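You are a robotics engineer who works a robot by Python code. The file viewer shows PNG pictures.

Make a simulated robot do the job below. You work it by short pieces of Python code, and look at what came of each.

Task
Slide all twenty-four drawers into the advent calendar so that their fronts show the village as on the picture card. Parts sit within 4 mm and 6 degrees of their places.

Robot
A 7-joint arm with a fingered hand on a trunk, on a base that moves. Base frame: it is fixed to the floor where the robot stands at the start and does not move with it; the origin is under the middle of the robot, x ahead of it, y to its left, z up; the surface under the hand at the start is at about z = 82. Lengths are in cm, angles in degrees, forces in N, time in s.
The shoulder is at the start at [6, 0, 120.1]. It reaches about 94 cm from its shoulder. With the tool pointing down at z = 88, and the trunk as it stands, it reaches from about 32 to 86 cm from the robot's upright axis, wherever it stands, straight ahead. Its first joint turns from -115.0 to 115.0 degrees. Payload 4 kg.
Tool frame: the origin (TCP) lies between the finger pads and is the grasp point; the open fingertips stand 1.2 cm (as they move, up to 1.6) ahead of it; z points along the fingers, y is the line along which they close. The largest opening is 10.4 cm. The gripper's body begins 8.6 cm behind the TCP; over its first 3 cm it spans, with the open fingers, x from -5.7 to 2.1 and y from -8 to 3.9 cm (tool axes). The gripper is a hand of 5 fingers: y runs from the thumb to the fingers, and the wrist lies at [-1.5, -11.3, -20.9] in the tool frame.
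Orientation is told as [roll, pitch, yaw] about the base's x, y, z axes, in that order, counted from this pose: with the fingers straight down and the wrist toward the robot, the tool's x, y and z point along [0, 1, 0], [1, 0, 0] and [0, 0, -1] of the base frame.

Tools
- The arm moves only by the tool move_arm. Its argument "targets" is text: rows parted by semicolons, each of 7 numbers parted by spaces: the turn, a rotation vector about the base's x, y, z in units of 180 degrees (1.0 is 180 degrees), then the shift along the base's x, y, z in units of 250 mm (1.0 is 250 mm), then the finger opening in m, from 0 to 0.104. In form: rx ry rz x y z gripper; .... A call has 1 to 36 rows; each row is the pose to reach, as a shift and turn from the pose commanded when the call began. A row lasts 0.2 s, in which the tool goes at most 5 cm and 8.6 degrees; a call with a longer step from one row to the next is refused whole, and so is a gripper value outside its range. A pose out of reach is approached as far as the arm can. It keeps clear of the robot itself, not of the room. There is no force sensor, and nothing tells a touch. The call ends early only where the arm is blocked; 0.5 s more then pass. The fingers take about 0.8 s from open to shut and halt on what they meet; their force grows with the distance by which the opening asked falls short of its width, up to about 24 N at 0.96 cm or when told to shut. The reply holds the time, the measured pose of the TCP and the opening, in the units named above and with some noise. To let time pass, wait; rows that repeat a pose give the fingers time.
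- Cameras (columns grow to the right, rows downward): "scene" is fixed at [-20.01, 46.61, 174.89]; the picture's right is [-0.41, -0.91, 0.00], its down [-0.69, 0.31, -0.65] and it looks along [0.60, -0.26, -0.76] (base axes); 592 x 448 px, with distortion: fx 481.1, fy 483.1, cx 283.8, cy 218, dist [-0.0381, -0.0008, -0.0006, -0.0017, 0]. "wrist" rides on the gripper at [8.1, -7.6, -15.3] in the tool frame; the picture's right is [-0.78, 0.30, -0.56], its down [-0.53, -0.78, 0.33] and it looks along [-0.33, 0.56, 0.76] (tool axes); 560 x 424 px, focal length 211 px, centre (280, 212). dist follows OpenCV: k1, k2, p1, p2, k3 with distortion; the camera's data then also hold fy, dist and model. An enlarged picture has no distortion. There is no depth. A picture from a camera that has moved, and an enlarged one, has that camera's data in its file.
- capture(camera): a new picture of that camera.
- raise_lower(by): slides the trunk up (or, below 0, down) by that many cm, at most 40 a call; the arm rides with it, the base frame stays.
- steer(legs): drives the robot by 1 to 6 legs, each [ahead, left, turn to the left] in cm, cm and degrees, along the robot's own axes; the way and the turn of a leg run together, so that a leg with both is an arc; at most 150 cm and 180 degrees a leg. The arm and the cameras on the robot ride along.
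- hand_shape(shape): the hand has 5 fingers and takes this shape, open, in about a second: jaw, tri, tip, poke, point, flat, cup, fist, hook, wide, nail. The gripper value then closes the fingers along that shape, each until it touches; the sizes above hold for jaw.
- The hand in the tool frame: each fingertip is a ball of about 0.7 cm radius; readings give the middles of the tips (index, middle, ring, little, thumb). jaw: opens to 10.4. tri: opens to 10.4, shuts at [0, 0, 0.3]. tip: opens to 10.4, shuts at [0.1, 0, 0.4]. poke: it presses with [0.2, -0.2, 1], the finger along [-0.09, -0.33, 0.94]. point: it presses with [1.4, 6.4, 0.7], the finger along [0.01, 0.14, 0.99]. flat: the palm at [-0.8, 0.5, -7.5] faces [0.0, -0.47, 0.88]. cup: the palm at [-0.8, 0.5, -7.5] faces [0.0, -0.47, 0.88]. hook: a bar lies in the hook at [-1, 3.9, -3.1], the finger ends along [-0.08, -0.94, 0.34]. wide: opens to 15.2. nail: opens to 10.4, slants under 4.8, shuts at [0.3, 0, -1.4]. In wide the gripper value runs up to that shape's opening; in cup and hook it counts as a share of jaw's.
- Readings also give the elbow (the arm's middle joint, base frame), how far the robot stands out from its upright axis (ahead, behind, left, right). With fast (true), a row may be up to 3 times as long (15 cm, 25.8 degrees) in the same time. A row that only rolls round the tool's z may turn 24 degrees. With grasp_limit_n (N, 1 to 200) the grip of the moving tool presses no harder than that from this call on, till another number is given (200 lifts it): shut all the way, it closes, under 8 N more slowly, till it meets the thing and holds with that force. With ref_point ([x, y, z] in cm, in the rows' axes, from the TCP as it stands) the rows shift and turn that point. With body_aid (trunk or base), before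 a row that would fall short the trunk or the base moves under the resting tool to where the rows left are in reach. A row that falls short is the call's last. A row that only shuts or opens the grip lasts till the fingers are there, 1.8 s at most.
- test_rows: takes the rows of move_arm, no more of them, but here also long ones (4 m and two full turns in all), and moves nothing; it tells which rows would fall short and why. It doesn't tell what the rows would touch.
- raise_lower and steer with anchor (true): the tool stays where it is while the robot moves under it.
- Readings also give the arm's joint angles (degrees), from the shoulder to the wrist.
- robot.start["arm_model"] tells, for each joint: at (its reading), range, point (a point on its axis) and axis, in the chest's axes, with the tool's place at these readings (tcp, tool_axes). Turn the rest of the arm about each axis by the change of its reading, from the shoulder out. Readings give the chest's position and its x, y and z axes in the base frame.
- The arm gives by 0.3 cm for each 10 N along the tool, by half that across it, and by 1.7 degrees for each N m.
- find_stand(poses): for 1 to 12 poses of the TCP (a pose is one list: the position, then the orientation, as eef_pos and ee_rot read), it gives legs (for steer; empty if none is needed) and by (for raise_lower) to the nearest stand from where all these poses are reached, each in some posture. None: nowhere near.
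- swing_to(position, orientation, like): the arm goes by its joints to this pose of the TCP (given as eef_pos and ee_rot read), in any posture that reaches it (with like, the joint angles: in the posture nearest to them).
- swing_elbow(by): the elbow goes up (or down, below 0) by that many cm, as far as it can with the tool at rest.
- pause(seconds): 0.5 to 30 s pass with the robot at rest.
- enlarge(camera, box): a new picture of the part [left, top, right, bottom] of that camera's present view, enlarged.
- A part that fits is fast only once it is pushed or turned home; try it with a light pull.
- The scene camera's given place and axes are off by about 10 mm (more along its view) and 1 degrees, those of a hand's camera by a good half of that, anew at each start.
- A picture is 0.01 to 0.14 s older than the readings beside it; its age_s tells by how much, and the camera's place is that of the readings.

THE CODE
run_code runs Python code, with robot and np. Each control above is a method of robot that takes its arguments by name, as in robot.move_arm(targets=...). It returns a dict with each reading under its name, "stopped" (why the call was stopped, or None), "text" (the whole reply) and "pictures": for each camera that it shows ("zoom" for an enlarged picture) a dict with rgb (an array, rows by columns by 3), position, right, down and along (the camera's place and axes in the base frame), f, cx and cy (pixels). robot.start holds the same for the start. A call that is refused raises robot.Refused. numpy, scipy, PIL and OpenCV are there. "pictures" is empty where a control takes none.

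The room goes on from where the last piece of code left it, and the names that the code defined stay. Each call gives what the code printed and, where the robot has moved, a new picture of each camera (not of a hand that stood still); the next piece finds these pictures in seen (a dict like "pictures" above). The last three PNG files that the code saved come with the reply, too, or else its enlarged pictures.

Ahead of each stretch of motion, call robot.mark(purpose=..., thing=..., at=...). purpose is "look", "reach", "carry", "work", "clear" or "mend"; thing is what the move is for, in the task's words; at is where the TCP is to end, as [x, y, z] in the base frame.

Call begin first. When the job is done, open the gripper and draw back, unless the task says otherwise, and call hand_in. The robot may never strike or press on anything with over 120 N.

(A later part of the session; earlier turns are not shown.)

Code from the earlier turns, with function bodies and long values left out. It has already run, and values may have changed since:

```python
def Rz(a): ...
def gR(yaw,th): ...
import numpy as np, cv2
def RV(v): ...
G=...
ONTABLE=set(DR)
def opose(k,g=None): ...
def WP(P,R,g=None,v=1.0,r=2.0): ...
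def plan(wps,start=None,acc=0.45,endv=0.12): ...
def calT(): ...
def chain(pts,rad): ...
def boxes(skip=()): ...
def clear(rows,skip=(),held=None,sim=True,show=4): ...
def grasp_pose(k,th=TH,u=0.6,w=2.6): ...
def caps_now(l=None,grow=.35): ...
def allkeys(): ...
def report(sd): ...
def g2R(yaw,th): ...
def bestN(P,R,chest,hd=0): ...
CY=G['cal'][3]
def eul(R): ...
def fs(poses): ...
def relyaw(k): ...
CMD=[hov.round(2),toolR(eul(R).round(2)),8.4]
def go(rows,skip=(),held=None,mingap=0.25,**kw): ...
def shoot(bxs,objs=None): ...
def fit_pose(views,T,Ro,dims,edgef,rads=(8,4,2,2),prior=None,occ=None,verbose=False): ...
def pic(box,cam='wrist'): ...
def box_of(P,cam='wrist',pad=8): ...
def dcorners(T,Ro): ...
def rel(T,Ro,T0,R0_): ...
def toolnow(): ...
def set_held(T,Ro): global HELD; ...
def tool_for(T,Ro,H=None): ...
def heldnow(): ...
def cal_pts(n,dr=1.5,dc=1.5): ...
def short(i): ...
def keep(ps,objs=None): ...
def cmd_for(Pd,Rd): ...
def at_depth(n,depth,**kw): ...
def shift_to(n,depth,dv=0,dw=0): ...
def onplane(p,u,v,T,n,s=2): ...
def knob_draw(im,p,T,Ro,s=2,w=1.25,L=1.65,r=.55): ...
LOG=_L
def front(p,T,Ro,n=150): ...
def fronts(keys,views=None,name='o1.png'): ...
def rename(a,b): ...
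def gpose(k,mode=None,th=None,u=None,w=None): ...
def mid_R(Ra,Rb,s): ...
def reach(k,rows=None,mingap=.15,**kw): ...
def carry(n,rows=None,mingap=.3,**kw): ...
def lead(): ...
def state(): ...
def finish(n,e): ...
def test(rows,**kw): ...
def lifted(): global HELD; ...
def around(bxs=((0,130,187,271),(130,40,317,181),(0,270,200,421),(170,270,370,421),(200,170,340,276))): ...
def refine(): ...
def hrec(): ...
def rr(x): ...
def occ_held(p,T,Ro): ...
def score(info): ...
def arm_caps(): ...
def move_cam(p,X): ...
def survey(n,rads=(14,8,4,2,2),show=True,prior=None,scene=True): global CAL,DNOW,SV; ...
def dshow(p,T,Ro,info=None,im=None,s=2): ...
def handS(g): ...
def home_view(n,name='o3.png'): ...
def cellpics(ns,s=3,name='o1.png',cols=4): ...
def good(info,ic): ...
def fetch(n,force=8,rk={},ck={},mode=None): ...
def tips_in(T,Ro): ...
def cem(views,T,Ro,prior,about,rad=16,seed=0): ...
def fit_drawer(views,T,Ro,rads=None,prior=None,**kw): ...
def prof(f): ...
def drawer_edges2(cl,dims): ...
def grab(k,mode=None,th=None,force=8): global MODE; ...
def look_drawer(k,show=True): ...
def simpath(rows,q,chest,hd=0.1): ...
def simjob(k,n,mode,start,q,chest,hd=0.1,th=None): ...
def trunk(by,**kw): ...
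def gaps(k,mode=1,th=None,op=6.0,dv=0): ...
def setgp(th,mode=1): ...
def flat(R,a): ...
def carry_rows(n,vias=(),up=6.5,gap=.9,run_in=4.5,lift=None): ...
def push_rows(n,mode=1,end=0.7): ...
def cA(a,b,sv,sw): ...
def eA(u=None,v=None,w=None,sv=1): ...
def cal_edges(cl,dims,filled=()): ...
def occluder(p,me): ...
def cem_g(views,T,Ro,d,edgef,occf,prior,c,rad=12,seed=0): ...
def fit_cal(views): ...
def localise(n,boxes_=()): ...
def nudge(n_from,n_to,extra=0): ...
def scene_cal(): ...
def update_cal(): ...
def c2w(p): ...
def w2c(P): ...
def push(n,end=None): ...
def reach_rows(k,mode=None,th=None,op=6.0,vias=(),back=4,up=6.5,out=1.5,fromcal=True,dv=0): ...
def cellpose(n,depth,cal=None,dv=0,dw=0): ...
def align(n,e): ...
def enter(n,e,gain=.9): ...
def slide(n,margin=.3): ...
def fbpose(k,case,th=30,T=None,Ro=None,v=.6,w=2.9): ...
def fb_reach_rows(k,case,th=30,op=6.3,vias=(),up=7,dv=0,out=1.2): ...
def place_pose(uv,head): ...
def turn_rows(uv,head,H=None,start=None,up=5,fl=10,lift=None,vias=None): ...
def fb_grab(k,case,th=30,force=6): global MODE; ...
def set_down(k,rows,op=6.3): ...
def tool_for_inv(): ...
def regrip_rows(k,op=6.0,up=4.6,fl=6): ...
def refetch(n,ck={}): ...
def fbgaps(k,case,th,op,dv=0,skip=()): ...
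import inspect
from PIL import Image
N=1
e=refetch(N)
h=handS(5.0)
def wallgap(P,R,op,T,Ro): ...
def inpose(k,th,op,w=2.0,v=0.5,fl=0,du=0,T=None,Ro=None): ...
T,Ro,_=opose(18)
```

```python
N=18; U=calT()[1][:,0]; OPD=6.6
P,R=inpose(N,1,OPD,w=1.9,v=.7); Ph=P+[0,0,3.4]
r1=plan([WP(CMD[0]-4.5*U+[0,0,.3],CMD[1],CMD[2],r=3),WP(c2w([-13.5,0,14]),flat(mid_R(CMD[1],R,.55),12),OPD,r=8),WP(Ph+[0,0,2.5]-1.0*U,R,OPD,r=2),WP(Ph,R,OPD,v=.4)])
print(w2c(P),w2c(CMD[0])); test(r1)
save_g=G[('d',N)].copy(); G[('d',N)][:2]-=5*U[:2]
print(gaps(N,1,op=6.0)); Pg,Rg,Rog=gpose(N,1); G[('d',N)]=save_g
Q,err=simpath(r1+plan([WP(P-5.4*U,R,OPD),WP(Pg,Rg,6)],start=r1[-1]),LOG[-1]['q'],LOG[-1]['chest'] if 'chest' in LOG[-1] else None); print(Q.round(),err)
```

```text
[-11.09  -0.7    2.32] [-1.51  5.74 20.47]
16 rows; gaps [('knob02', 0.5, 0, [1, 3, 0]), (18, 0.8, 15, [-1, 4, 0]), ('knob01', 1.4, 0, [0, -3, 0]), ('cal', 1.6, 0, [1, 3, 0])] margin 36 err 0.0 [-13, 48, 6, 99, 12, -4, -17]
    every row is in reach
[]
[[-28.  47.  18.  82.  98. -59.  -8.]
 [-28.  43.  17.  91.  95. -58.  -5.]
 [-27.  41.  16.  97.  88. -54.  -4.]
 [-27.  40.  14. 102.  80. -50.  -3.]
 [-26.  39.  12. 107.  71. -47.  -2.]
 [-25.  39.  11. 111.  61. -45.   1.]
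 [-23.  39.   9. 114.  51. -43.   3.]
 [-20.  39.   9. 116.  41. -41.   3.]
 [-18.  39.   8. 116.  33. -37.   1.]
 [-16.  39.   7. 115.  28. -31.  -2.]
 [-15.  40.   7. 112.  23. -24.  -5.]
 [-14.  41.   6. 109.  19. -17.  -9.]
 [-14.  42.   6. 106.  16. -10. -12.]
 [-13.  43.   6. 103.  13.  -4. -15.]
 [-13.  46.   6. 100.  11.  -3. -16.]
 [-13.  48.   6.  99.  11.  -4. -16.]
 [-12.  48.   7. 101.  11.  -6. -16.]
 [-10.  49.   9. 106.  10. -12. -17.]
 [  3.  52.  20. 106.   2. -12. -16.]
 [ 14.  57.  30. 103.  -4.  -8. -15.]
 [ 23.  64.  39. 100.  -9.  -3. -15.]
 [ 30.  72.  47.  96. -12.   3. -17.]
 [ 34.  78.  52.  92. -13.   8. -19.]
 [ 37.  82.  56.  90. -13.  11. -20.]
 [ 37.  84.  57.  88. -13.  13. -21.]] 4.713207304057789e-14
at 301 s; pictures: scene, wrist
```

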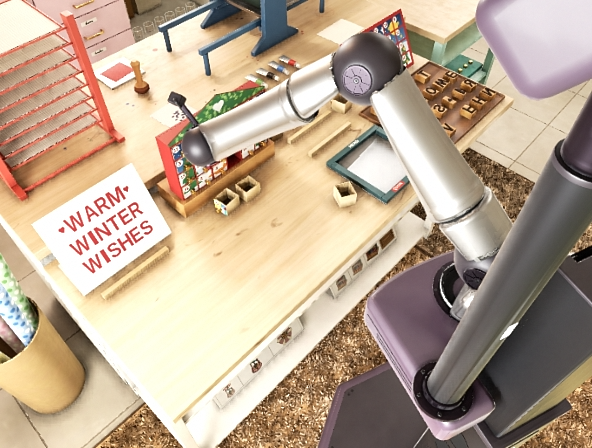

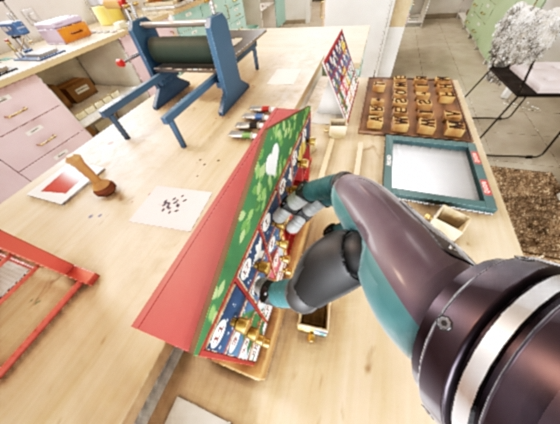

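```python
robot.mark(purpose='reach',thing='drawer 18',at=P.round(1).tolist()); go(r1); state()
T,Ro,info=look_drawer(N)
Pt,Rt=toolnow(); print(tips_in(T,Ro).round(2), wallgap(Pt-[0,0,3.4],Rt,OPD,T,Ro))
```

```text
16 rows; gaps [('knob02', 0.5, 0, [1, 3, 0]), (18, 0.8, 15, [-1, 4, 0]), ('knob01', 1.4, 0, [0, -3, 0]), ('cal', 1.6, 0, [1, 3, 0])] margin 36 err 0.0 [-13, 48, 6, 99, 12, -4, -17]
t 304.9 err [-0.07  0.01  0.07] [0.21 0.3  0.1 ] g 6.54 q [-13, 48, 6, 99, 14, -3, -18]
drawer 18 against model [-0.07 -0.01 -0.   -0.39 -0.25 -0.21] 127 0.93
[[3.29 0.77 5.39]
 [1.6  0.69 5.34]
 [2.32 8.72 5.58]] {'front': 0.3, 'back': 0.26, 'left': 0.5, 'right': 0.46, 'floor': 0.94}
at 305 s; pictures: scene, wrist, o2.png
```

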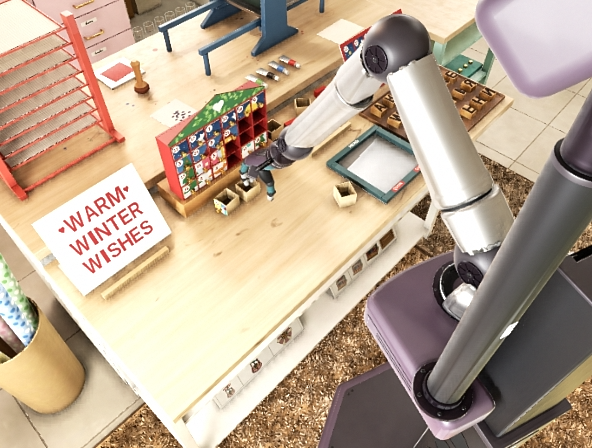

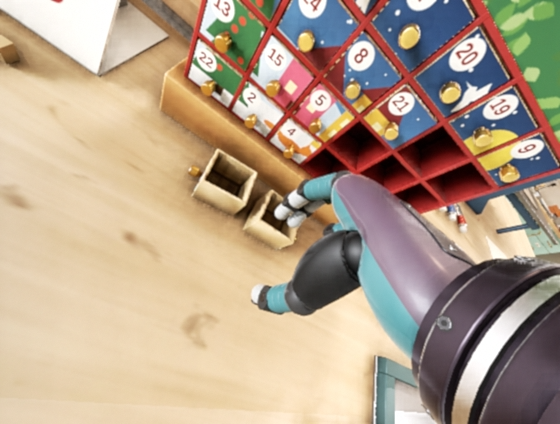

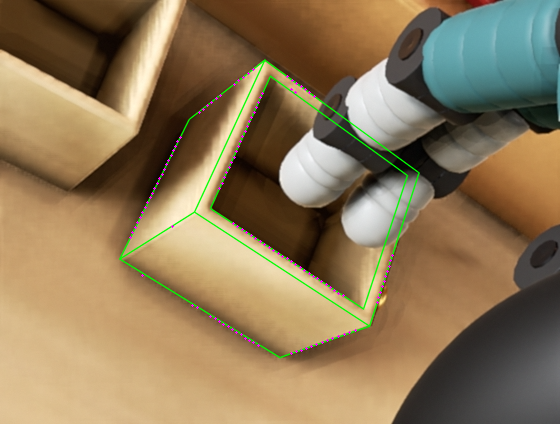

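```python
V=Ro[:,1].copy(); V[2]=0; V/=np.linalg.norm(V); P0=CMD[0]-[0,0,3.4]; P1=P0+5.5*V
rows=plan([WP(P0,CMD[1],OPD,v=.35,r=.5),WP(P1,CMD[1],OPD,v=.3)],endv=.06)
rows+=plan([WP(P1-.35*V+[0,0,.5],CMD[1],OPD,v=.2,r=.3),WP(P1-.35*V+[0,0,3.6],CMD[1],OPD,v=.5)],start=rows[-1])
robot.mark(purpose='work',thing='drawer 18',at=P1.round(1).tolist()); go(rows,skip=(N,)); state()
T0=np.r_[(T+5*V)[:2],G['zt'][0]]; Ro0=Rz(G[('d',N)][2]); p=pic(box_of(dcorners(T0,Ro0),pad=16)); T1,Ro1,info=fit_drawer([p],T0,Ro0,prior=(.3,.3,.12,.3,.3,4)); print(rel(T1,Ro1,T0,Ro0),info['n'],info['inl'])
Image.fromarray(dshow(p,T1,Ro1,info,s=1)).save('o1.png')
```

```text
10 rows; gaps [('table', 1.2, 2, [-1, 4, 0]), (12, 2.4, 2, [1, 5, -2]), ('plinth', 3.2, 1, [-1, 6, -3]), ('knob32', 3.8, 1, [1, 5, -4])] margin 43 err 0.0 [-10, 44, 10, 109, 12, -10, -19]
t 307.7 err [-0.11  0.11 -0.01] [0.2 0.2 0.1] g 6.55 q [-10, 43, 9, 109, 12, -9, -18]
[ 0.08  0.02  0.02 -0.11 -0.2   0.73] 127 0.98
at 308 s; pictures: scene, wrist, o1.png
```

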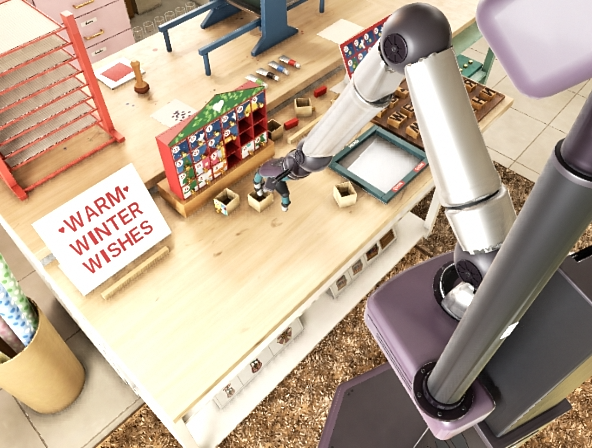

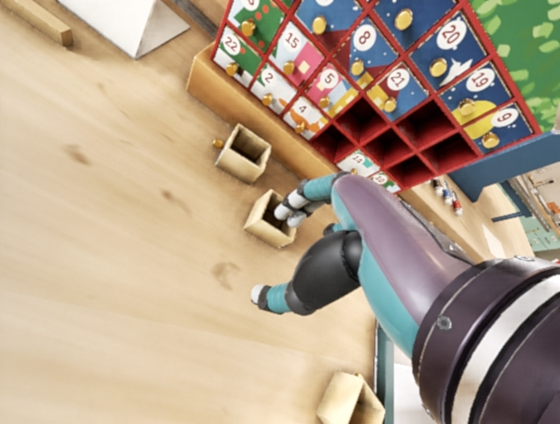

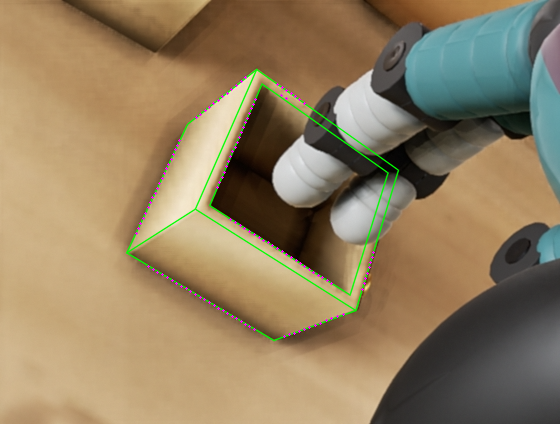

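```python
G[('d',N)]=np.array([T1[0],T1[1],np.degrees(np.arctan2(Ro1[1,0],Ro1[0,0]))])
P,R,Ro=gpose(N,1)
r2=plan([WP(P+Ro@[-.5,0,4.0],mid_R(CMD[1],R,.85),6.0,r=1.2),WP(P,R,6.0,v=.42)])
print(test(r2))
Hh=((opose(N)[0]-P)@R,R.T@Ro)
Pt,Rt=tool_for(*cellpose(N,-.9),Hh)
for vias in ([WP(c2w([-17,-4,13]),flat(gR(CY+50,32),20),0,r=8)],[WP(c2w([-15,-4,12]),flat(gR(CY+48,36),12),0,r=8)]):
    rows=plan([WP(P+[0,0,5.5],R,0,v=.7,r=3)]+vias+[WP(Pt-4.5*U,Rt,0,r=3.5),WP(Pt,Rt,0,v=.4)],start=r2[-1],endv=.06)
    test(r2+rows,skip=(N,)); Q,err=simpath(r2+rows,LOG[-1]['q'],LOG[-1]['chest']); print(Q[::2].round(),err)
```

```text
8 rows; gaps [('table', 0.6, 7, [-1, 4, 0]), (18, 0.8, 6, [0, -4, 0]), ('k18', 1.8, 7, [-3, 1, -4]), ('plinth', 3.2, 7, [-1, 6, -4])] margin 44 err 0.0 [36, 83, 56, 88, -6, 13, -27]
    every row is in reach
True
24 rows; gaps [('table', 0.6, 7, [-1, 4, 0]), ('cal', 3.1, 23, [1, 1, 0]), ('plinth', 3.2, 7, [-1, 6, -4]), ('knob34', 3.6, 6, [-1, 6, -4])] margin 28 err 0.0 [13, 72, 61, 91, 54, -78, -9]
    every row is in reach
[[ -4.  45.  14. 108.   9.  -9. -18.]
 [ 18.  55.  35. 102.  -1.  -2. -18.]
 [ 32.  69.  50.  94.  -5.   9. -22.]
 [ 36.  80.  55.  90.  -6.  13. -26.]
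 [ 37.  81.  56.  89.  -6.  14. -26.]
 [ 41.  73.  58. 101.  -3.   1. -22.]
 [ 45.  71.  59. 115.  -0. -24. -19.]
 [ 43.  71.  60. 124.   5. -49. -17.]
 [ 36.  72.  62. 122.  18. -66. -13.]
 [ 28.  73.  65. 114.  33. -76. -10.]
 [ 21.  74.  66. 104.  46. -83.  -7.]
 [ 16.  75.  65.  93.  52. -81.  -9.]] 4.081757258616412e-14
24 rows; gaps [('table', 0.6, 7, [-1, 4, 0]), ('cal', 3.1, 23, [1, 1, 0]), ('plinth', 3.2, 7, [-1, 6, -4]), ('knob34', 3.6, 6, [-1, 6, -4])] margin 32 err 0.0 [11, 68, 55, 91, 59, -73, -6]
    every row is in reach
[[ -4.  45.  14. 108.   9.  -9. -18.]
 [ 18.  55.  35. 102.  -1.  -2. -18.]
 [ 32.  69.  50.  94.  -5.   9. -22.]
 [ 36.  80.  55.  90.  -6.  13. -26.]
 [ 37.  81.  56.  89.  -6.  14. -26.]
 [ 40.  73.  57. 100.  -2.   2. -21.]
 [ 41.  69.  57. 111.   3. -20. -16.]
 [ 38.  66.  57. 119.  11. -42. -12.]
 [ 32.  66.  58. 118.  24. -58.  -8.]
 [ 24.  67.  59. 112.  39. -68.  -5.]
 [ 18.  68.  60. 103.  52. -77.  -3.]
 [ 13.  69.  58.  93.  57. -76.  -6.]] 4.322062729257126e-14
at 308 s; pictures: scene, wrist
```

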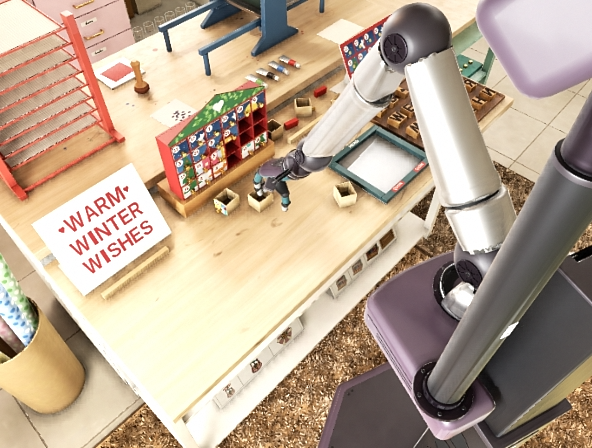

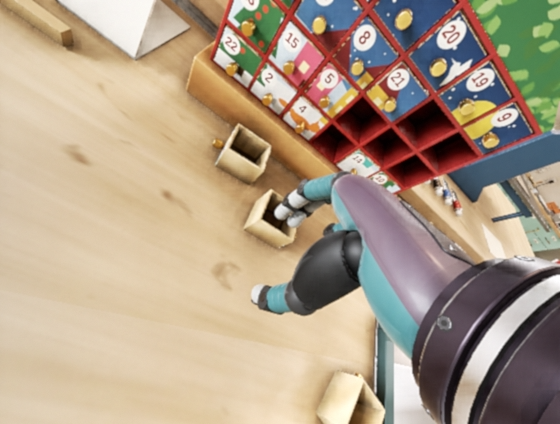

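```python
reach(N,rows=r2); state(); grab(N,mode=1); lifted()
ck=dict(up=5.5,vias=[WP(c2w([-15,-4,12]),flat(gR(CY+48,36),12),0,r=8)])
e,info,ic=carry(N,**ck); state(); print(good(info,ic))
```

```text
8 rows; gaps [('table', 0.6, 7, [-1, 4, 0]), (18, 0.8, 6, [0, -4, 0]), ('k18', 1.8, 7, [-3, 1, -4]), ('plinth', 3.2, 7, [-1, 6, -4])] margin 44 err 0.0 [36, 83, 56, 88, -6, 13, -27]
t 309.7 err [-0.02 -0.02 -0.07] [ 0.2  -0.    0.07] g 5.95 q [37, 83, 55, 88, -3, 14, -30]
drawer 18 against model [ 0.09 -0.14 -0.05 -0.09  0.18 -0.15] 191 0.84
grasp offset [ 0.16 -0.13  0.05]
closed 4.0 [-0.11  0.1  -0.    0.09  0.45 -1.05] 163 0.87 tips [[1.95, -2.81, 2.57], [0.67, -2.77, 1.36], [1.17, 2.65, 2.06]]
16 rows; gaps [('cal', 0.9, 15, [4, 2, 1]), ('table', 1.6, 0, [1, -2, 4]), (12, 2.3, 0, [1, 2, 4]), ('knob13', 2.5, 15, [4, -2, 2])] margin 32 err 0.0 [13, 69, 58, 92, 55, -74, -6]
cell [-1.11  0.05 -0.12  0.21 -0.03 -0.02] | slip [-0.    0.03  0.05  0.26  0.    0.01] n [155, 18] 0.98 | cal [-0.01  0.13  0.1 ] 0.1 0.93
t 315.4 err [-0.21 -0.01 -0.06] [ 0.    0.22 -0.06] g 4.01 q [16, 74, 64, 94, 51, -79, -8]
True
at 315 s; pictures: scene, wrist, o2.png, o1.png
```

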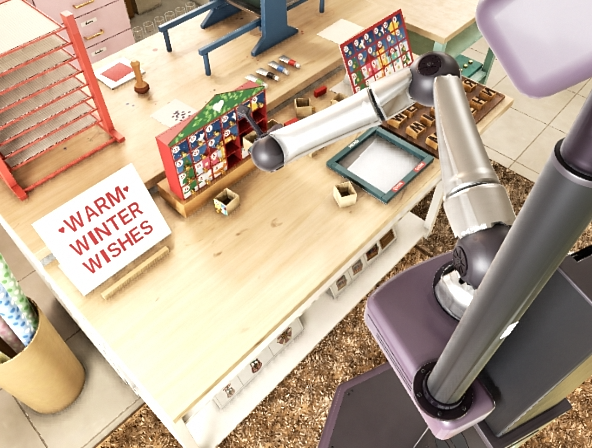

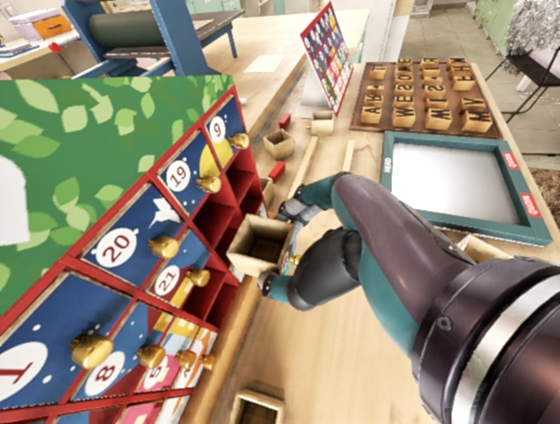

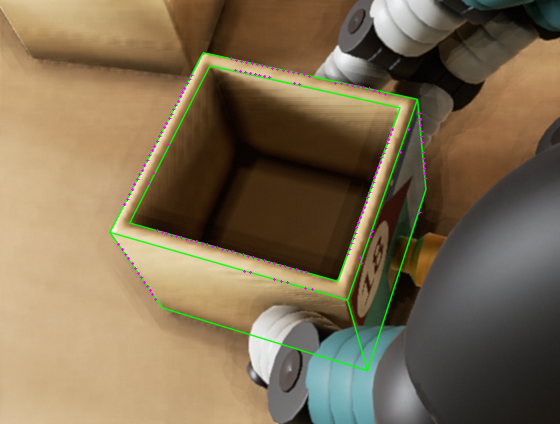

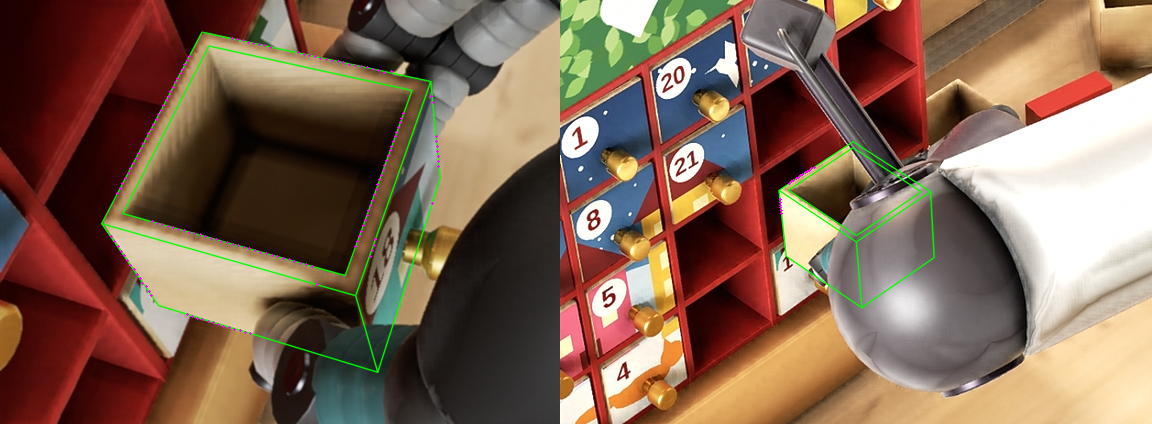

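```python
finish(N,e); update_cal(); cellpics([18,1],s=2,cols=2,name='o2.png')
```

```text
cell [-0.43 -0.03  0.14  0.98 -0.08 -0.81] | slip [ 0.04  0.04  0.03  0.82 -0.03 -0.78] n [157, 13] 0.97 | cal [0.07 0.07 0.05] 0.08 0.91
cell [-0.37 -0.    0.1   0.23 -0.04  0.25] | slip [-0.    0.    0.01 -0.01  0.   -0.02] n [153, 20] 0.98 | cal [0.06 0.08 0.1 ] 0.04 0.9
cell [ 0.55  0.01  0.01  0.05 -0.13  0.58] | slip [-0.01 -0.    0.01 -0.21 -0.15  0.43] n [114] 0.96 | cal [-0.05  0.08  0.06] 0.05 0.92
cell [ 1.69  0.02 -0.03 -0.05  0.1   0.55] | slip [-0.01 -0.01 -0.01 -0.04  0.14 -0.04] n [85] 0.96 | cal [0.02 0.06 0.14] 0.12 0.94
9 rows; gaps [('cal', -0.2, 8, [1, 3, 0]), ('knob13', 1.3, 0, [0, -4, -2]), ('knob22', 1.9, 8, [0, -3, -1]), ('knob12', 2.0, 8, [0, -4, -3])] margin 38 err 0.0 [4, 70, 53, 84, 59, -73, -7]
home: cal [ 0.05 -0.03 -0.03] 0.92 tips [[-1.1, -0.24, 2.3], [-2.05, -0.46, 1.13], [-1.78, 6.55, 1.84]]
t 321.9 err [-0.08 -0.19  0.06] [ 0.08  0.01 -0.37] g 5.33 q [9, 76, 63, 86, 52, -79, -10]
calendar shift seen by the scene camera [ 0.08  0.01 -0.    0.   -0.01  0.26] n 843 inl 0.98 med 0.28 sd [0.01, 0.01, 0.0, 0.01, 0.01, 0.03]
at 322 s; pictures: scene, wrist, o1.png, o3.png, o2.png
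```

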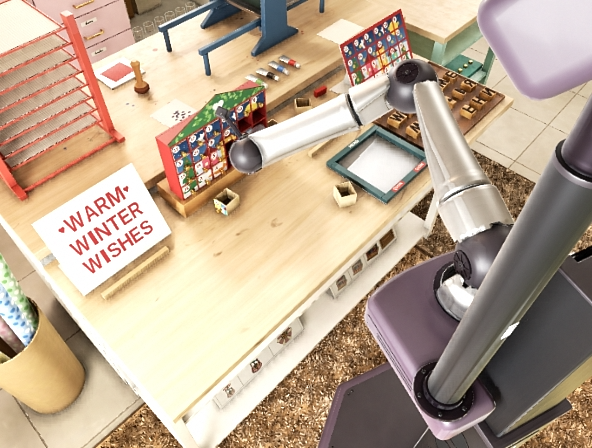

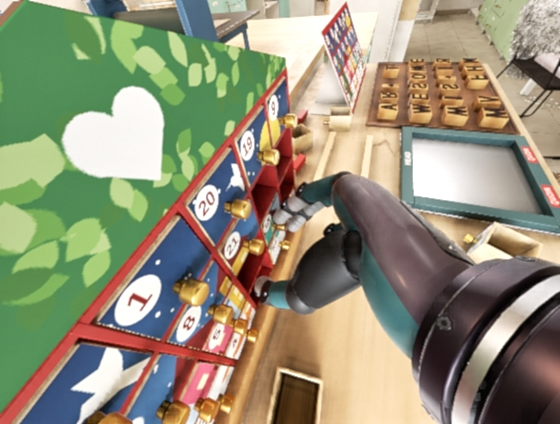

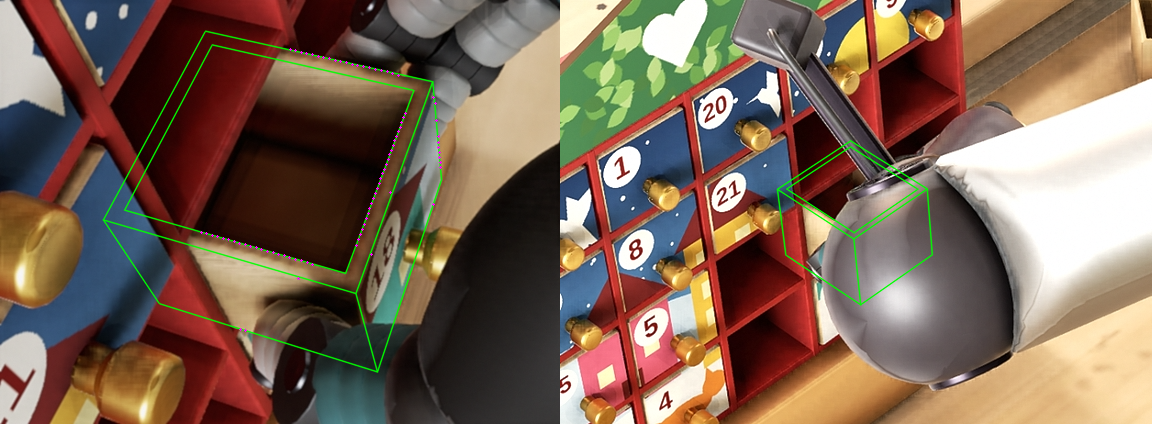

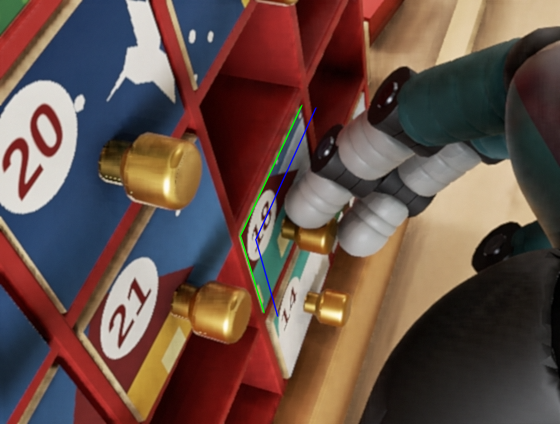

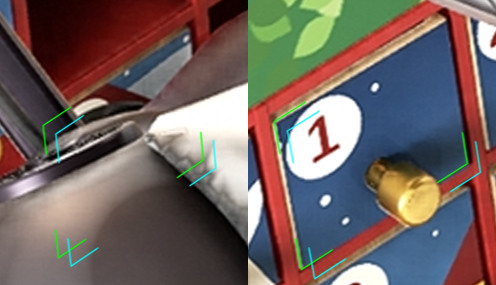

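```python
N=12
r1=fb_reach_rows(N,'T',34); print(test(r1), len(r1)); print(fbgaps(N,'T',34,6.3))
```

```text
8 rows; gaps [('k12', 0.2, 7, [0, -4, 0]), ('knob24', 0.5, 0, [1, 3, 0]), (12, 0.7, 7, [0, -4, 0]), ('table', 1.3, 7, [-1, 4, 0])] margin 32 err 0.0 [-8, 76, 50, 84, 65, -77, -4]
    every row is in reach
True 8
[('k12', 0.16, [0, -4, 0]), (12, 0.71, [0, -4, 0])]
at 322 s; pictures: scene, wrist
```

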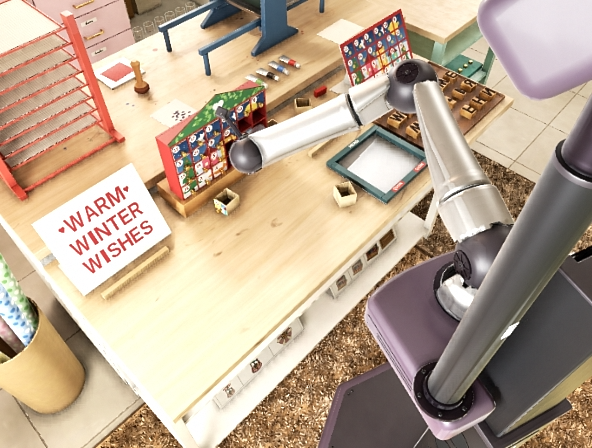

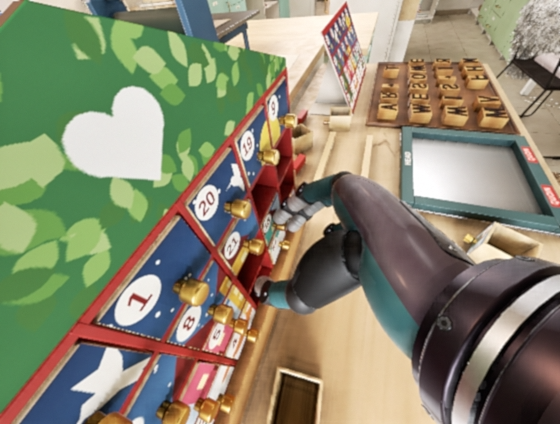

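```python
robot.mark(purpose='reach',thing='drawer 12',at=r1[-1][0].round(1).tolist()); go(r1,mingap=.1); state()
fb_grab(N,'T',34)
for uv,h in (((-16,4),-20),((-18,3),-20),((-15,4),-15)):
    print(uv,h); rows=turn_rows(uv,h); test(rows,held=HELD)
```

```text
8 rows; gaps [('k12', 0.2, 7, [0, -4, 0]), ('knob24', 0.5, 0, [1, 3, 0]), (12, 0.7, 7, [0, -4, 0]), ('table', 1.3, 7, [-1, 4, 0])] margin 32 err 0.0 [-8, 76, 50, 84, 65, -77, -4]
t 324.0 err [-0.04  0.06  0.16] [-0.19 -0.12  0.04] g 5.99 q [-2, 83, 60, 86, 56, -85, -8]
drawer 12 against model [-0.   -0.08  0.06 -0.06  0.18  0.57] 162 0.86
grasp offset [ 0.09 -0.01 -0.1 ]
closed 4.46 [-0.    0.01  0.03 -0.   -0.24 -0.45] 155 0.83 tips [[5.46, 0.26, 3.1], [5.36, -1.33, 2.1], [-0.54, -0.52, 2.7]]
(-16, 4) -20
12 rows; gaps [('table', 0.0, 11, [-3, -2, 2]), ('plinth', 1.9, 0, [1, 2, 4]), ('knob32', 2.4, 0, [3, 2, 1]), ('knob31', 2.5, 0, [3, 0, 1])] margin 32 err 0.0 [26, 68, 46, 113, 9, -27, -16]
    every row is in reach
(-18, 3) -20
12 rows; gaps [('table', 0.0, 11, [-3, -2, 2]), ('plinth', 1.9, 0, [1, 2, 4]), ('knob32', 2.4, 0, [3, 2, 1]), ('knob31', 2.5, 0, [3, 0, 1])] margin 32 err 0.0 [29, 67, 46, 116, 5, -28, -14]
    every row is in reach
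(-15, 4) -15
13 rows; gaps [('table', 0.0, 12, [-3, -2, 2]), ('plinth', 1.9, 0, [1, 2, 4]), ('knob32', 2.4, 0, [3, 2, 1]), ('knob31', 2.5, 0, [3, 0, 1])] margin 32 err 0.0 [26, 69, 47, 109, 7, -20, -19]
    every row is in reach
at 325 s; pictures: scene, wrist, o2.png
```

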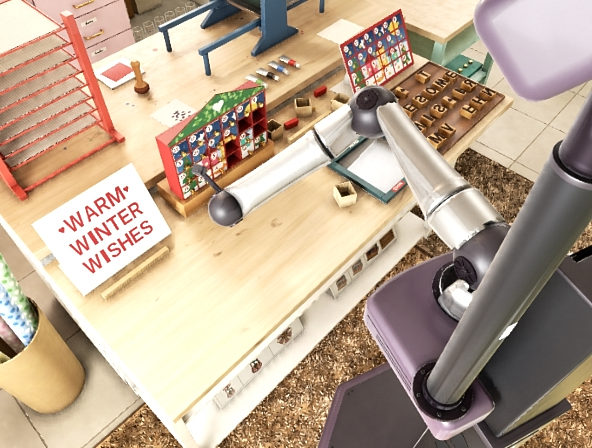

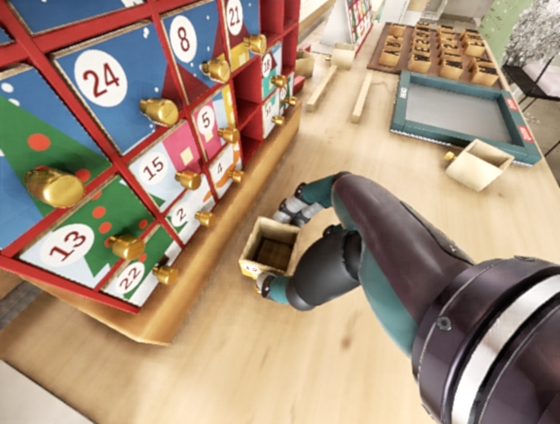

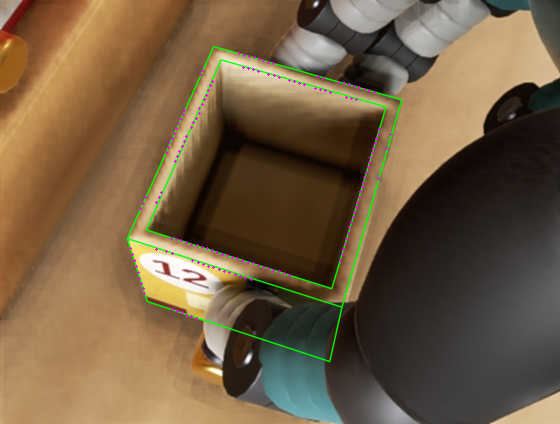

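```python
def after_turn(k,uv,h,rows):
    T,Ro=place_pose(uv,h); sg=G[('d',k)].copy(); sc=list(CMD); G[('d',k)]=np.array([T[0],T[1],np.degrees(np.arctan2(Ro[1,0],Ro[0,0]))])
    try:
        Pg,Rg,Rog=gpose(k,1); P0,R0=rows[-1][:2]; Pa=P0+[0,0,4.6]; Pb=Pg+Rog@[-.8,0,4.9]
        r=plan([WP(Pa,R0,6.3,v=.6,r=1.5),WP((Pa+Pb)/2+[0,0,.8],flat(mid_R(R0,Rg,.5),6),6,r=10),WP(Pb,Rg,6,r=1.5),WP(Pg,Rg,6,v=.42)],start=(P0,R0,6.3))
    finally: G[('d',k)]=sg
    return r
print([ (j['range']) for j in robot.start['arm_model']['joints']] if 'joints' in robot.start['arm_model'] else robot.start['arm_model'].keys())
for uv,h in (((-16,4),-20),((-16,4),-10),((-16,4),0),((-15,3),-5)):
    rows=turn_rows(uv,h); r=after_turn(N,uv,h,rows); print(uv,h,len(rows),len(r)); test(rows+r)
```

```text
dict_keys(['at', 'range', 'point', 'axis', 'slides', 'tcp', 'tool_axes'])
(-16, 4) -20 12 16
28 rows; gaps [('table', 0.6, 27, [-1, 4, 0]), ('plinth', 3.2, 0, [1, 1, 0]), ('knob31', 3.8, 0, [1, 1, 0]), ('knob32', 4.1, 0, [1, 1, 0])] margin 23 err 0.0 [-20, 70, 37, 94, 84, -85, 31]
    every row is in reach
(-16, 4) -10 14 16
30 rows; gaps [('table', 0.6, 29, [-1, 4, 0]), ('plinth', 3.2, 0, [1, 1, 0]), ('knob31', 3.9, 0, [1, 1, 0]), ('knob32', 4.1, 0, [1, 2, -1])] margin 24 err 0.0 [-14, 70, 40, 101, 72, -85, 29]
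    every row is in reach
(-16, 4) 0 15 16
31 rows; gaps [('table', 0.6, 30, [-1, 4, 0]), ('plinth', 3.2, 0, [1, 1, 0]), ('knob31', 3.8, 0, [1, 1, 0]), ('knob32', 4.1, 0, [1, 2, -1])] margin 25 err 0.0 [-7, 72, 44, 107, 60, -85, 25]
    every row is in reach
(-15, 3) -5 14 16
30 rows; gaps [('table', 0.6, 29, [-1, 4, 0]), ('plinth', 3.2, 0, [1, 1, 0]), ('knob31', 3.8, 0, [1, 1, 0]), ('knob32', 4.1, 0, [1, 2, -1])] margin 24 err 0.0 [-8, 72, 43, 103, 64, -84, 25]
    every row is in reach
at 325 s; pictures: scene, wrist
```

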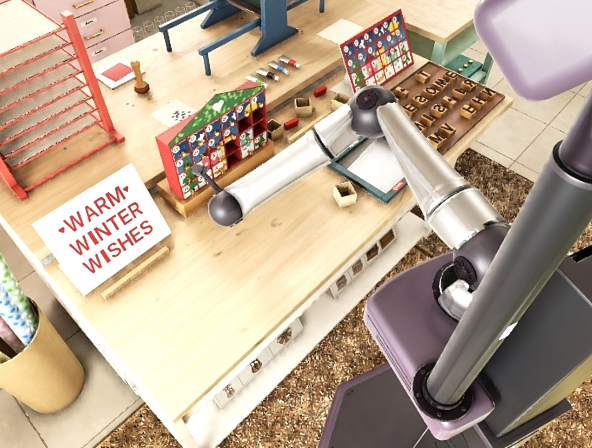

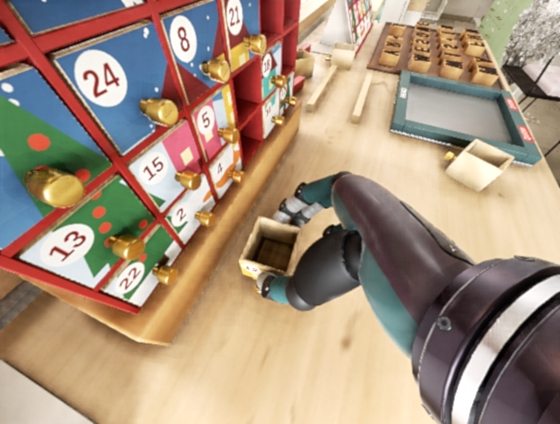

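```python
set_down(N,turn_rows((-16,3),-15))
e=refetch(N); print(e)
```

```text
13 rows; gaps [('table', 0.0, 12, [-3, -2, 2]), ('plinth', 1.9, 0, [1, 2, 4]), ('knob32', 2.4, 0, [3, 2, 1]), ('knob31', 2.5, 0, [3, 0, 1])] margin 32 err 0.0 [29, 69, 47, 111, 4, -20, -18]
t 329.5 err [-0.08  0.04  0.2 ] [-0.28  0.04 -0.15] g 6.33 q [32, 72, 51, 111, 13, -20, -30]
set down [-0.07  0.01 -0.04 -0.03  0.09  0.16] 130 0.84
16 rows; gaps [('table', 0.6, 15, [-1, 4, 0]), (12, 0.7, 0, [0, -4, 0]), ('k12', 1.8, 15, [-3, 1, -4]), ('plinth', 9.3, 0, [-1, 6, -4])] margin 18 err 0.0 [-13, 72, 42, 99, 75, -88, 30]
t 333.2 err [-0.14  0.    0.09] [-0.22 -0.04  0.14] g 6.11 q [-6, 80, 53, 100, 65, -98, 28]
drawer 12 against model [ 0.06  0.02  0.06  0.06  0.44 -0.12] 190 0.93
grasp offset [ 0.25  0.09 -0.06]
closed 3.98 [-0.1  -0.01  0.05  0.46 -0.01 -0.12] 171 0.94 tips [[1.82, -2.71, 2.56], [0.61, -2.69, 1.32], [1.12, 2.75, 1.94]]
8 rows; gaps [('cal', 0.9, 7, [4, -2, 1]), ('knob13', 1.1, 7, [4, 0, 2]), ('table', 1.4, 0, [1, 2, 4]), ('knob24', 2.2, 7, [1, 3, 0])] margin 21 err 0.0 [-3, 61, 41, 90, 68, -68, 2]
cell [-1.1   0.09  0.22 -0.18 -0.58  0.69] | slip [ 0.04  0.01  0.01  0.02 -0.5   0.52] n [175] 0.92 | cal [ 0.12  0.1  -0.02] 0.1 0.94
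t 337.0 err [-0.25 -0.01  0.28] [-0.22 -0.01  0.16] g 3.86 q [5, 68, 55, 92, 59, -78, -2]
[-1.1   0.09  0.22 -0.18 -0.58  0.69]
at 337 s; pictures: scene, wrist, o2.png, o1.png
```

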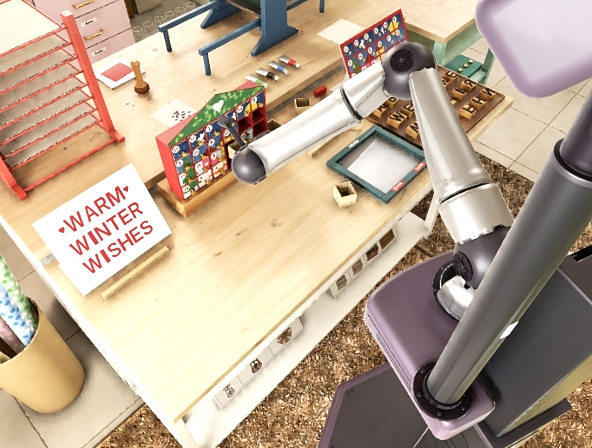

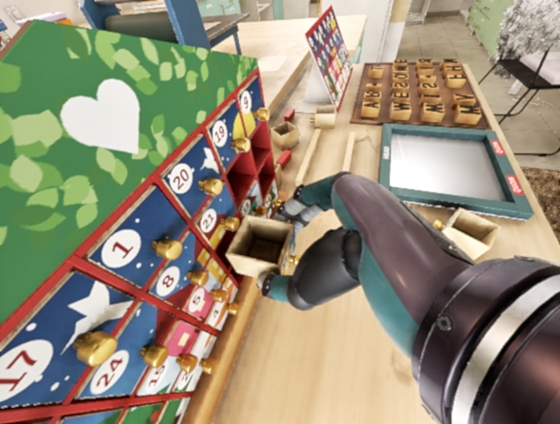

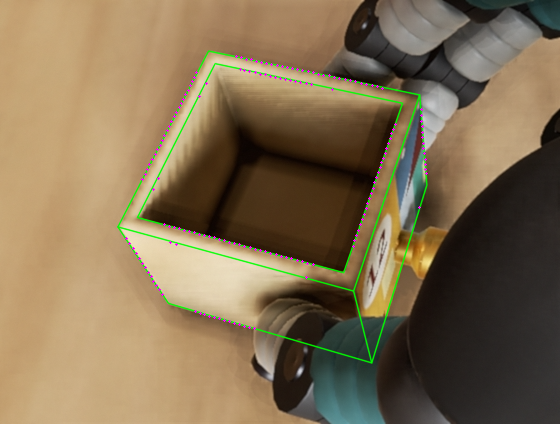

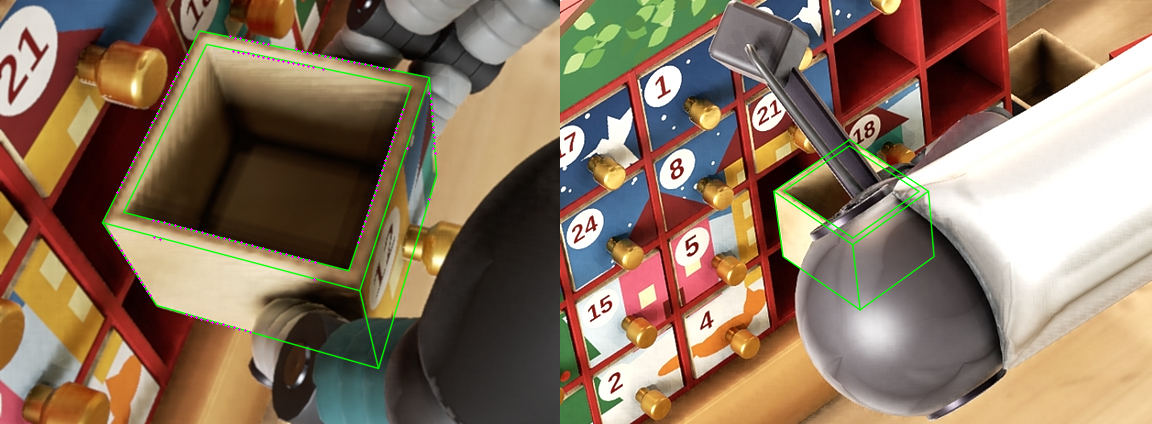

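```python
finish(N,e); update_cal(); cellpics([18,12],s=2,cols=2,name='o2.png')
```

```text
cell [-0.43  0.05 -0.05 -0.15 -0.54  0.58] | slip [-0.    0.    0.01  0.02  0.05 -0.05] n [165] 0.9 | cal [0.06 0.05 0.05] 0.2 0.95
cell [ 0.43 -0.03 -0.03  0.08 -0.51  0.69] | slip [-0.01  0.03  0.03  0.21  0.08  0.06] n [134] 0.93 | cal [-0.01  0.08  0.02] 0.15 0.95
cell [ 1.92  0.06 -0.02 -0.05 -0.67  0.7 ] | slip [ 0.01 -0.01 -0.02 -0.09 -0.15  0.02] n [91] 0.92 | cal [-0.01  0.11 -0.04] 0.11 0.94
9 rows; gaps [('cal', -0.1, 8, [1, 3, 0]), ('knob13', 0.2, 8, [1, 4, -2]), ('knob22', 0.4, 8, [0, -3, 0]), ('knob24', 0.4, 0, [-1, 4, 0])] margin 38 err 0.0 [-6, 67, 47, 81, 67, -73, -4]
home: cal [0.   0.05 0.01] 0.91 tips [[-1.09, -0.11, 2.36], [-2.49, 0.12, 1.25], [-1.74, 6.72, 1.82]]
t 343.2 err [-0.26  0.02  0.11] [-0.32  0.09 -0.34] g 5.27 q [-1, 71, 55, 83, 61, -79, -5]
calendar shift seen by the scene camera [-0.  0. -0. -0. -0.  0.] n 654 inl 0.98 med 0.27 sd [0.01, 0.01, 0.0, 0.01, 0.01, 0.03]
at 343 s; pictures: scene, wrist, o1.png, o3.png, o2.png
```

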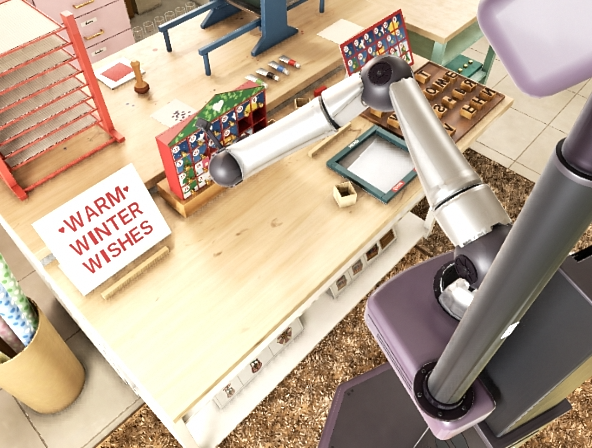

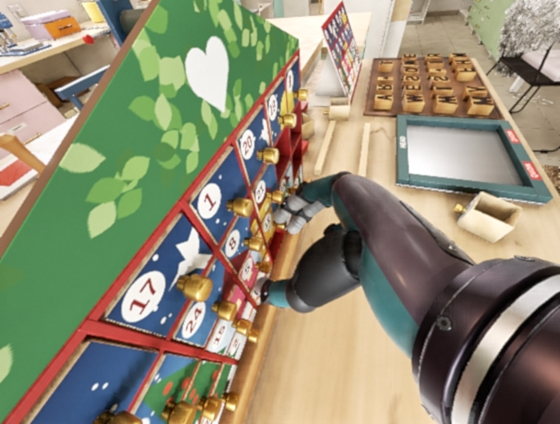

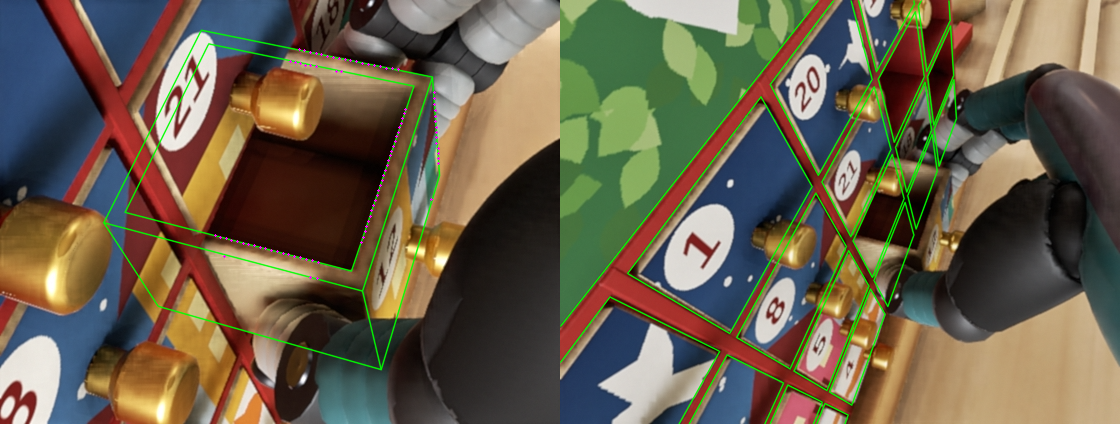

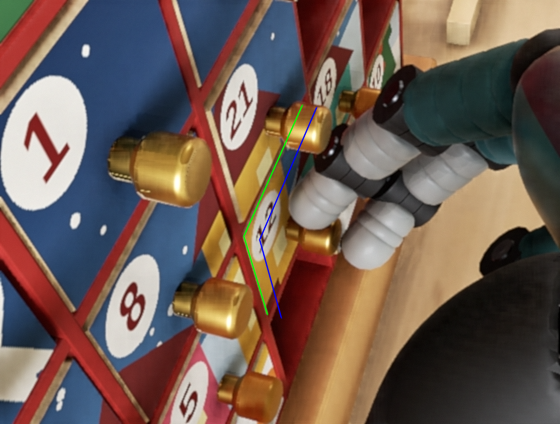

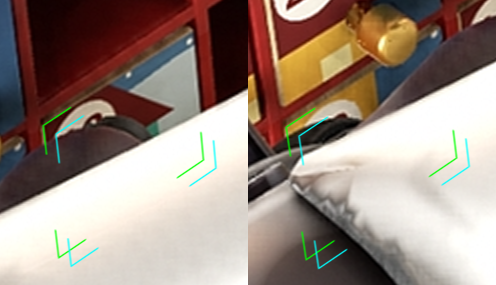

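```python
N=16; print(np.array(robot.start['arm_model']['range']).tolist(), relyaw(N))
T,Ro,info=look_drawer(N); G[('d',N)]=np.array([T[0],T[1],np.degrees(np.arctan2(Ro[1,0],Ro[0,0]))])
print(gaps(N,1))
P,R,Ro=gpose(N,1)
for fl in (0,12,25):
    vias=[WP(c2w([-17,-9,14]),flat(gR(CY+55,36),fl),6,r=8),WP(c2w([-20,-17,13]),flat(gR(CY+110,38),fl*.6),6,r=6)]
    r1=reach_rows(N,1,vias=vias); print(fl,len(r1)); test(r1)
    Q,err=simpath(r1,LOG[-1]['q'],LOG[-1]['chest']); print(Q[::3].round(),Q[-1].round(),err)
```

```text
[[-112.0, 112.0], [-18.0, 155.0], [-147.0, 147.0], [2.0, 152.0], [-164.0, 164.0], [-115.0, 115.0], [-172.0, 172.0]] 152.27111018792107
drawer 16 against model [-0.04 -0.2   0.14  0.02  0.46  0.54] 65 0.86
[('frame', 0.8, [0, -4, -1])]
0 24
24 rows; gaps [('knob23', 0.6, 0, [1, 3, 0]), ('table', 0.6, 23, [-1, 4, 0]), (16, 0.8, 22, [0, -4, 0]), ('frame', 0.8, 23, [0, -4, -1])] margin 20 err 0.0 [32, 87, 48, 52, -13, 91, -72]
    every row is in reach
[[ -1.  70.  54.  85.  61. -78.  -4.]
 [ 15.  59.  53. 108.  51. -61.  -6.]
 [ 35.  52.  53. 117.  33. -32. -15.]
 [ 50.  55.  55. 111.  16.  -0. -26.]
 [ 53.  63.  55.  94.   5.  32. -38.]
 [ 47.  71.  55.  75.  -2.  61. -49.]
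 [ 38.  79.  53.  58.  -8.  86. -61.]
 [ 33.  85.  50.  52. -12.  93. -70.]] [ 32.  87.  48.  52. -13.  91. -72.] 4.1583447479068616e-14
12 24
24 rows; gaps [('knob23', 0.6, 0, [1, 3, 0]), ('table', 0.6, 23, [-1, 4, 0]), (16, 0.8, 22, [0, -4, 0]), ('frame', 0.8, 23, [0, -4, -1])] margin 17 err 0.0 [36, 93, 64, 52, -28, 94, -65]
    every row is in reach
[[ -1.  70.  54.  85.  61. -78.  -4.]
 [ 14.  60.  51. 109.  44. -63.   1.]
 [ 36.  55.  50. 120.  10. -41.   3.]
 [ 59.  67.  61. 113. -26.  -7.   3.]
 [ 65.  88.  78.  95. -36.  36. -14.]
 [ 56.  92.  82.  74. -32.  68. -34.]
 [ 44.  92.  78.  58. -31.  91. -50.]
 [ 37.  93.  70.  52. -32.  97. -61.]] [ 37.  95.  67.  52. -31.  95. -64.] 4.175634253279836e-14
25 25
25 rows; gaps [('knob23', 0.5, 0, [1, 3, 0]), ('table', 0.6, 24, [-1, 4, 0]), (16, 0.8, 24, [0, -4, 0]), ('frame', 0.8, 24, [0, -4, -1])] margin 13 err 0.0 [4, 80, -20, 52, -131, -100, 80]
    every row is in reach
[[  -1.   70.   54.   85.   61.  -78.   -4.]
 [  11.   61.   48.  110.   40.  -67.    7.]
 [  29.   58.   42.  122.   -1.  -56.   16.]
 [  50.   62.   45.  116.  -54.  -35.   35.]
 [  48.   61.   38.   98. -117.  -42.   89.]
 [  34.   63.   21.   76. -133.  -71.  101.]
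 [  21.   68.    8.   60. -140.  -90.   97.]
 [  10.   74.   -6.   51. -143. -100.   87.]
 [   7.   79.  -14.   52. -136.  -99.   82.]] [   7.   79.  -14.   52. -136.  -99.   82.] 4.133862917280471e-14
at 343 s; pictures: scene, wrist, o2.png
```

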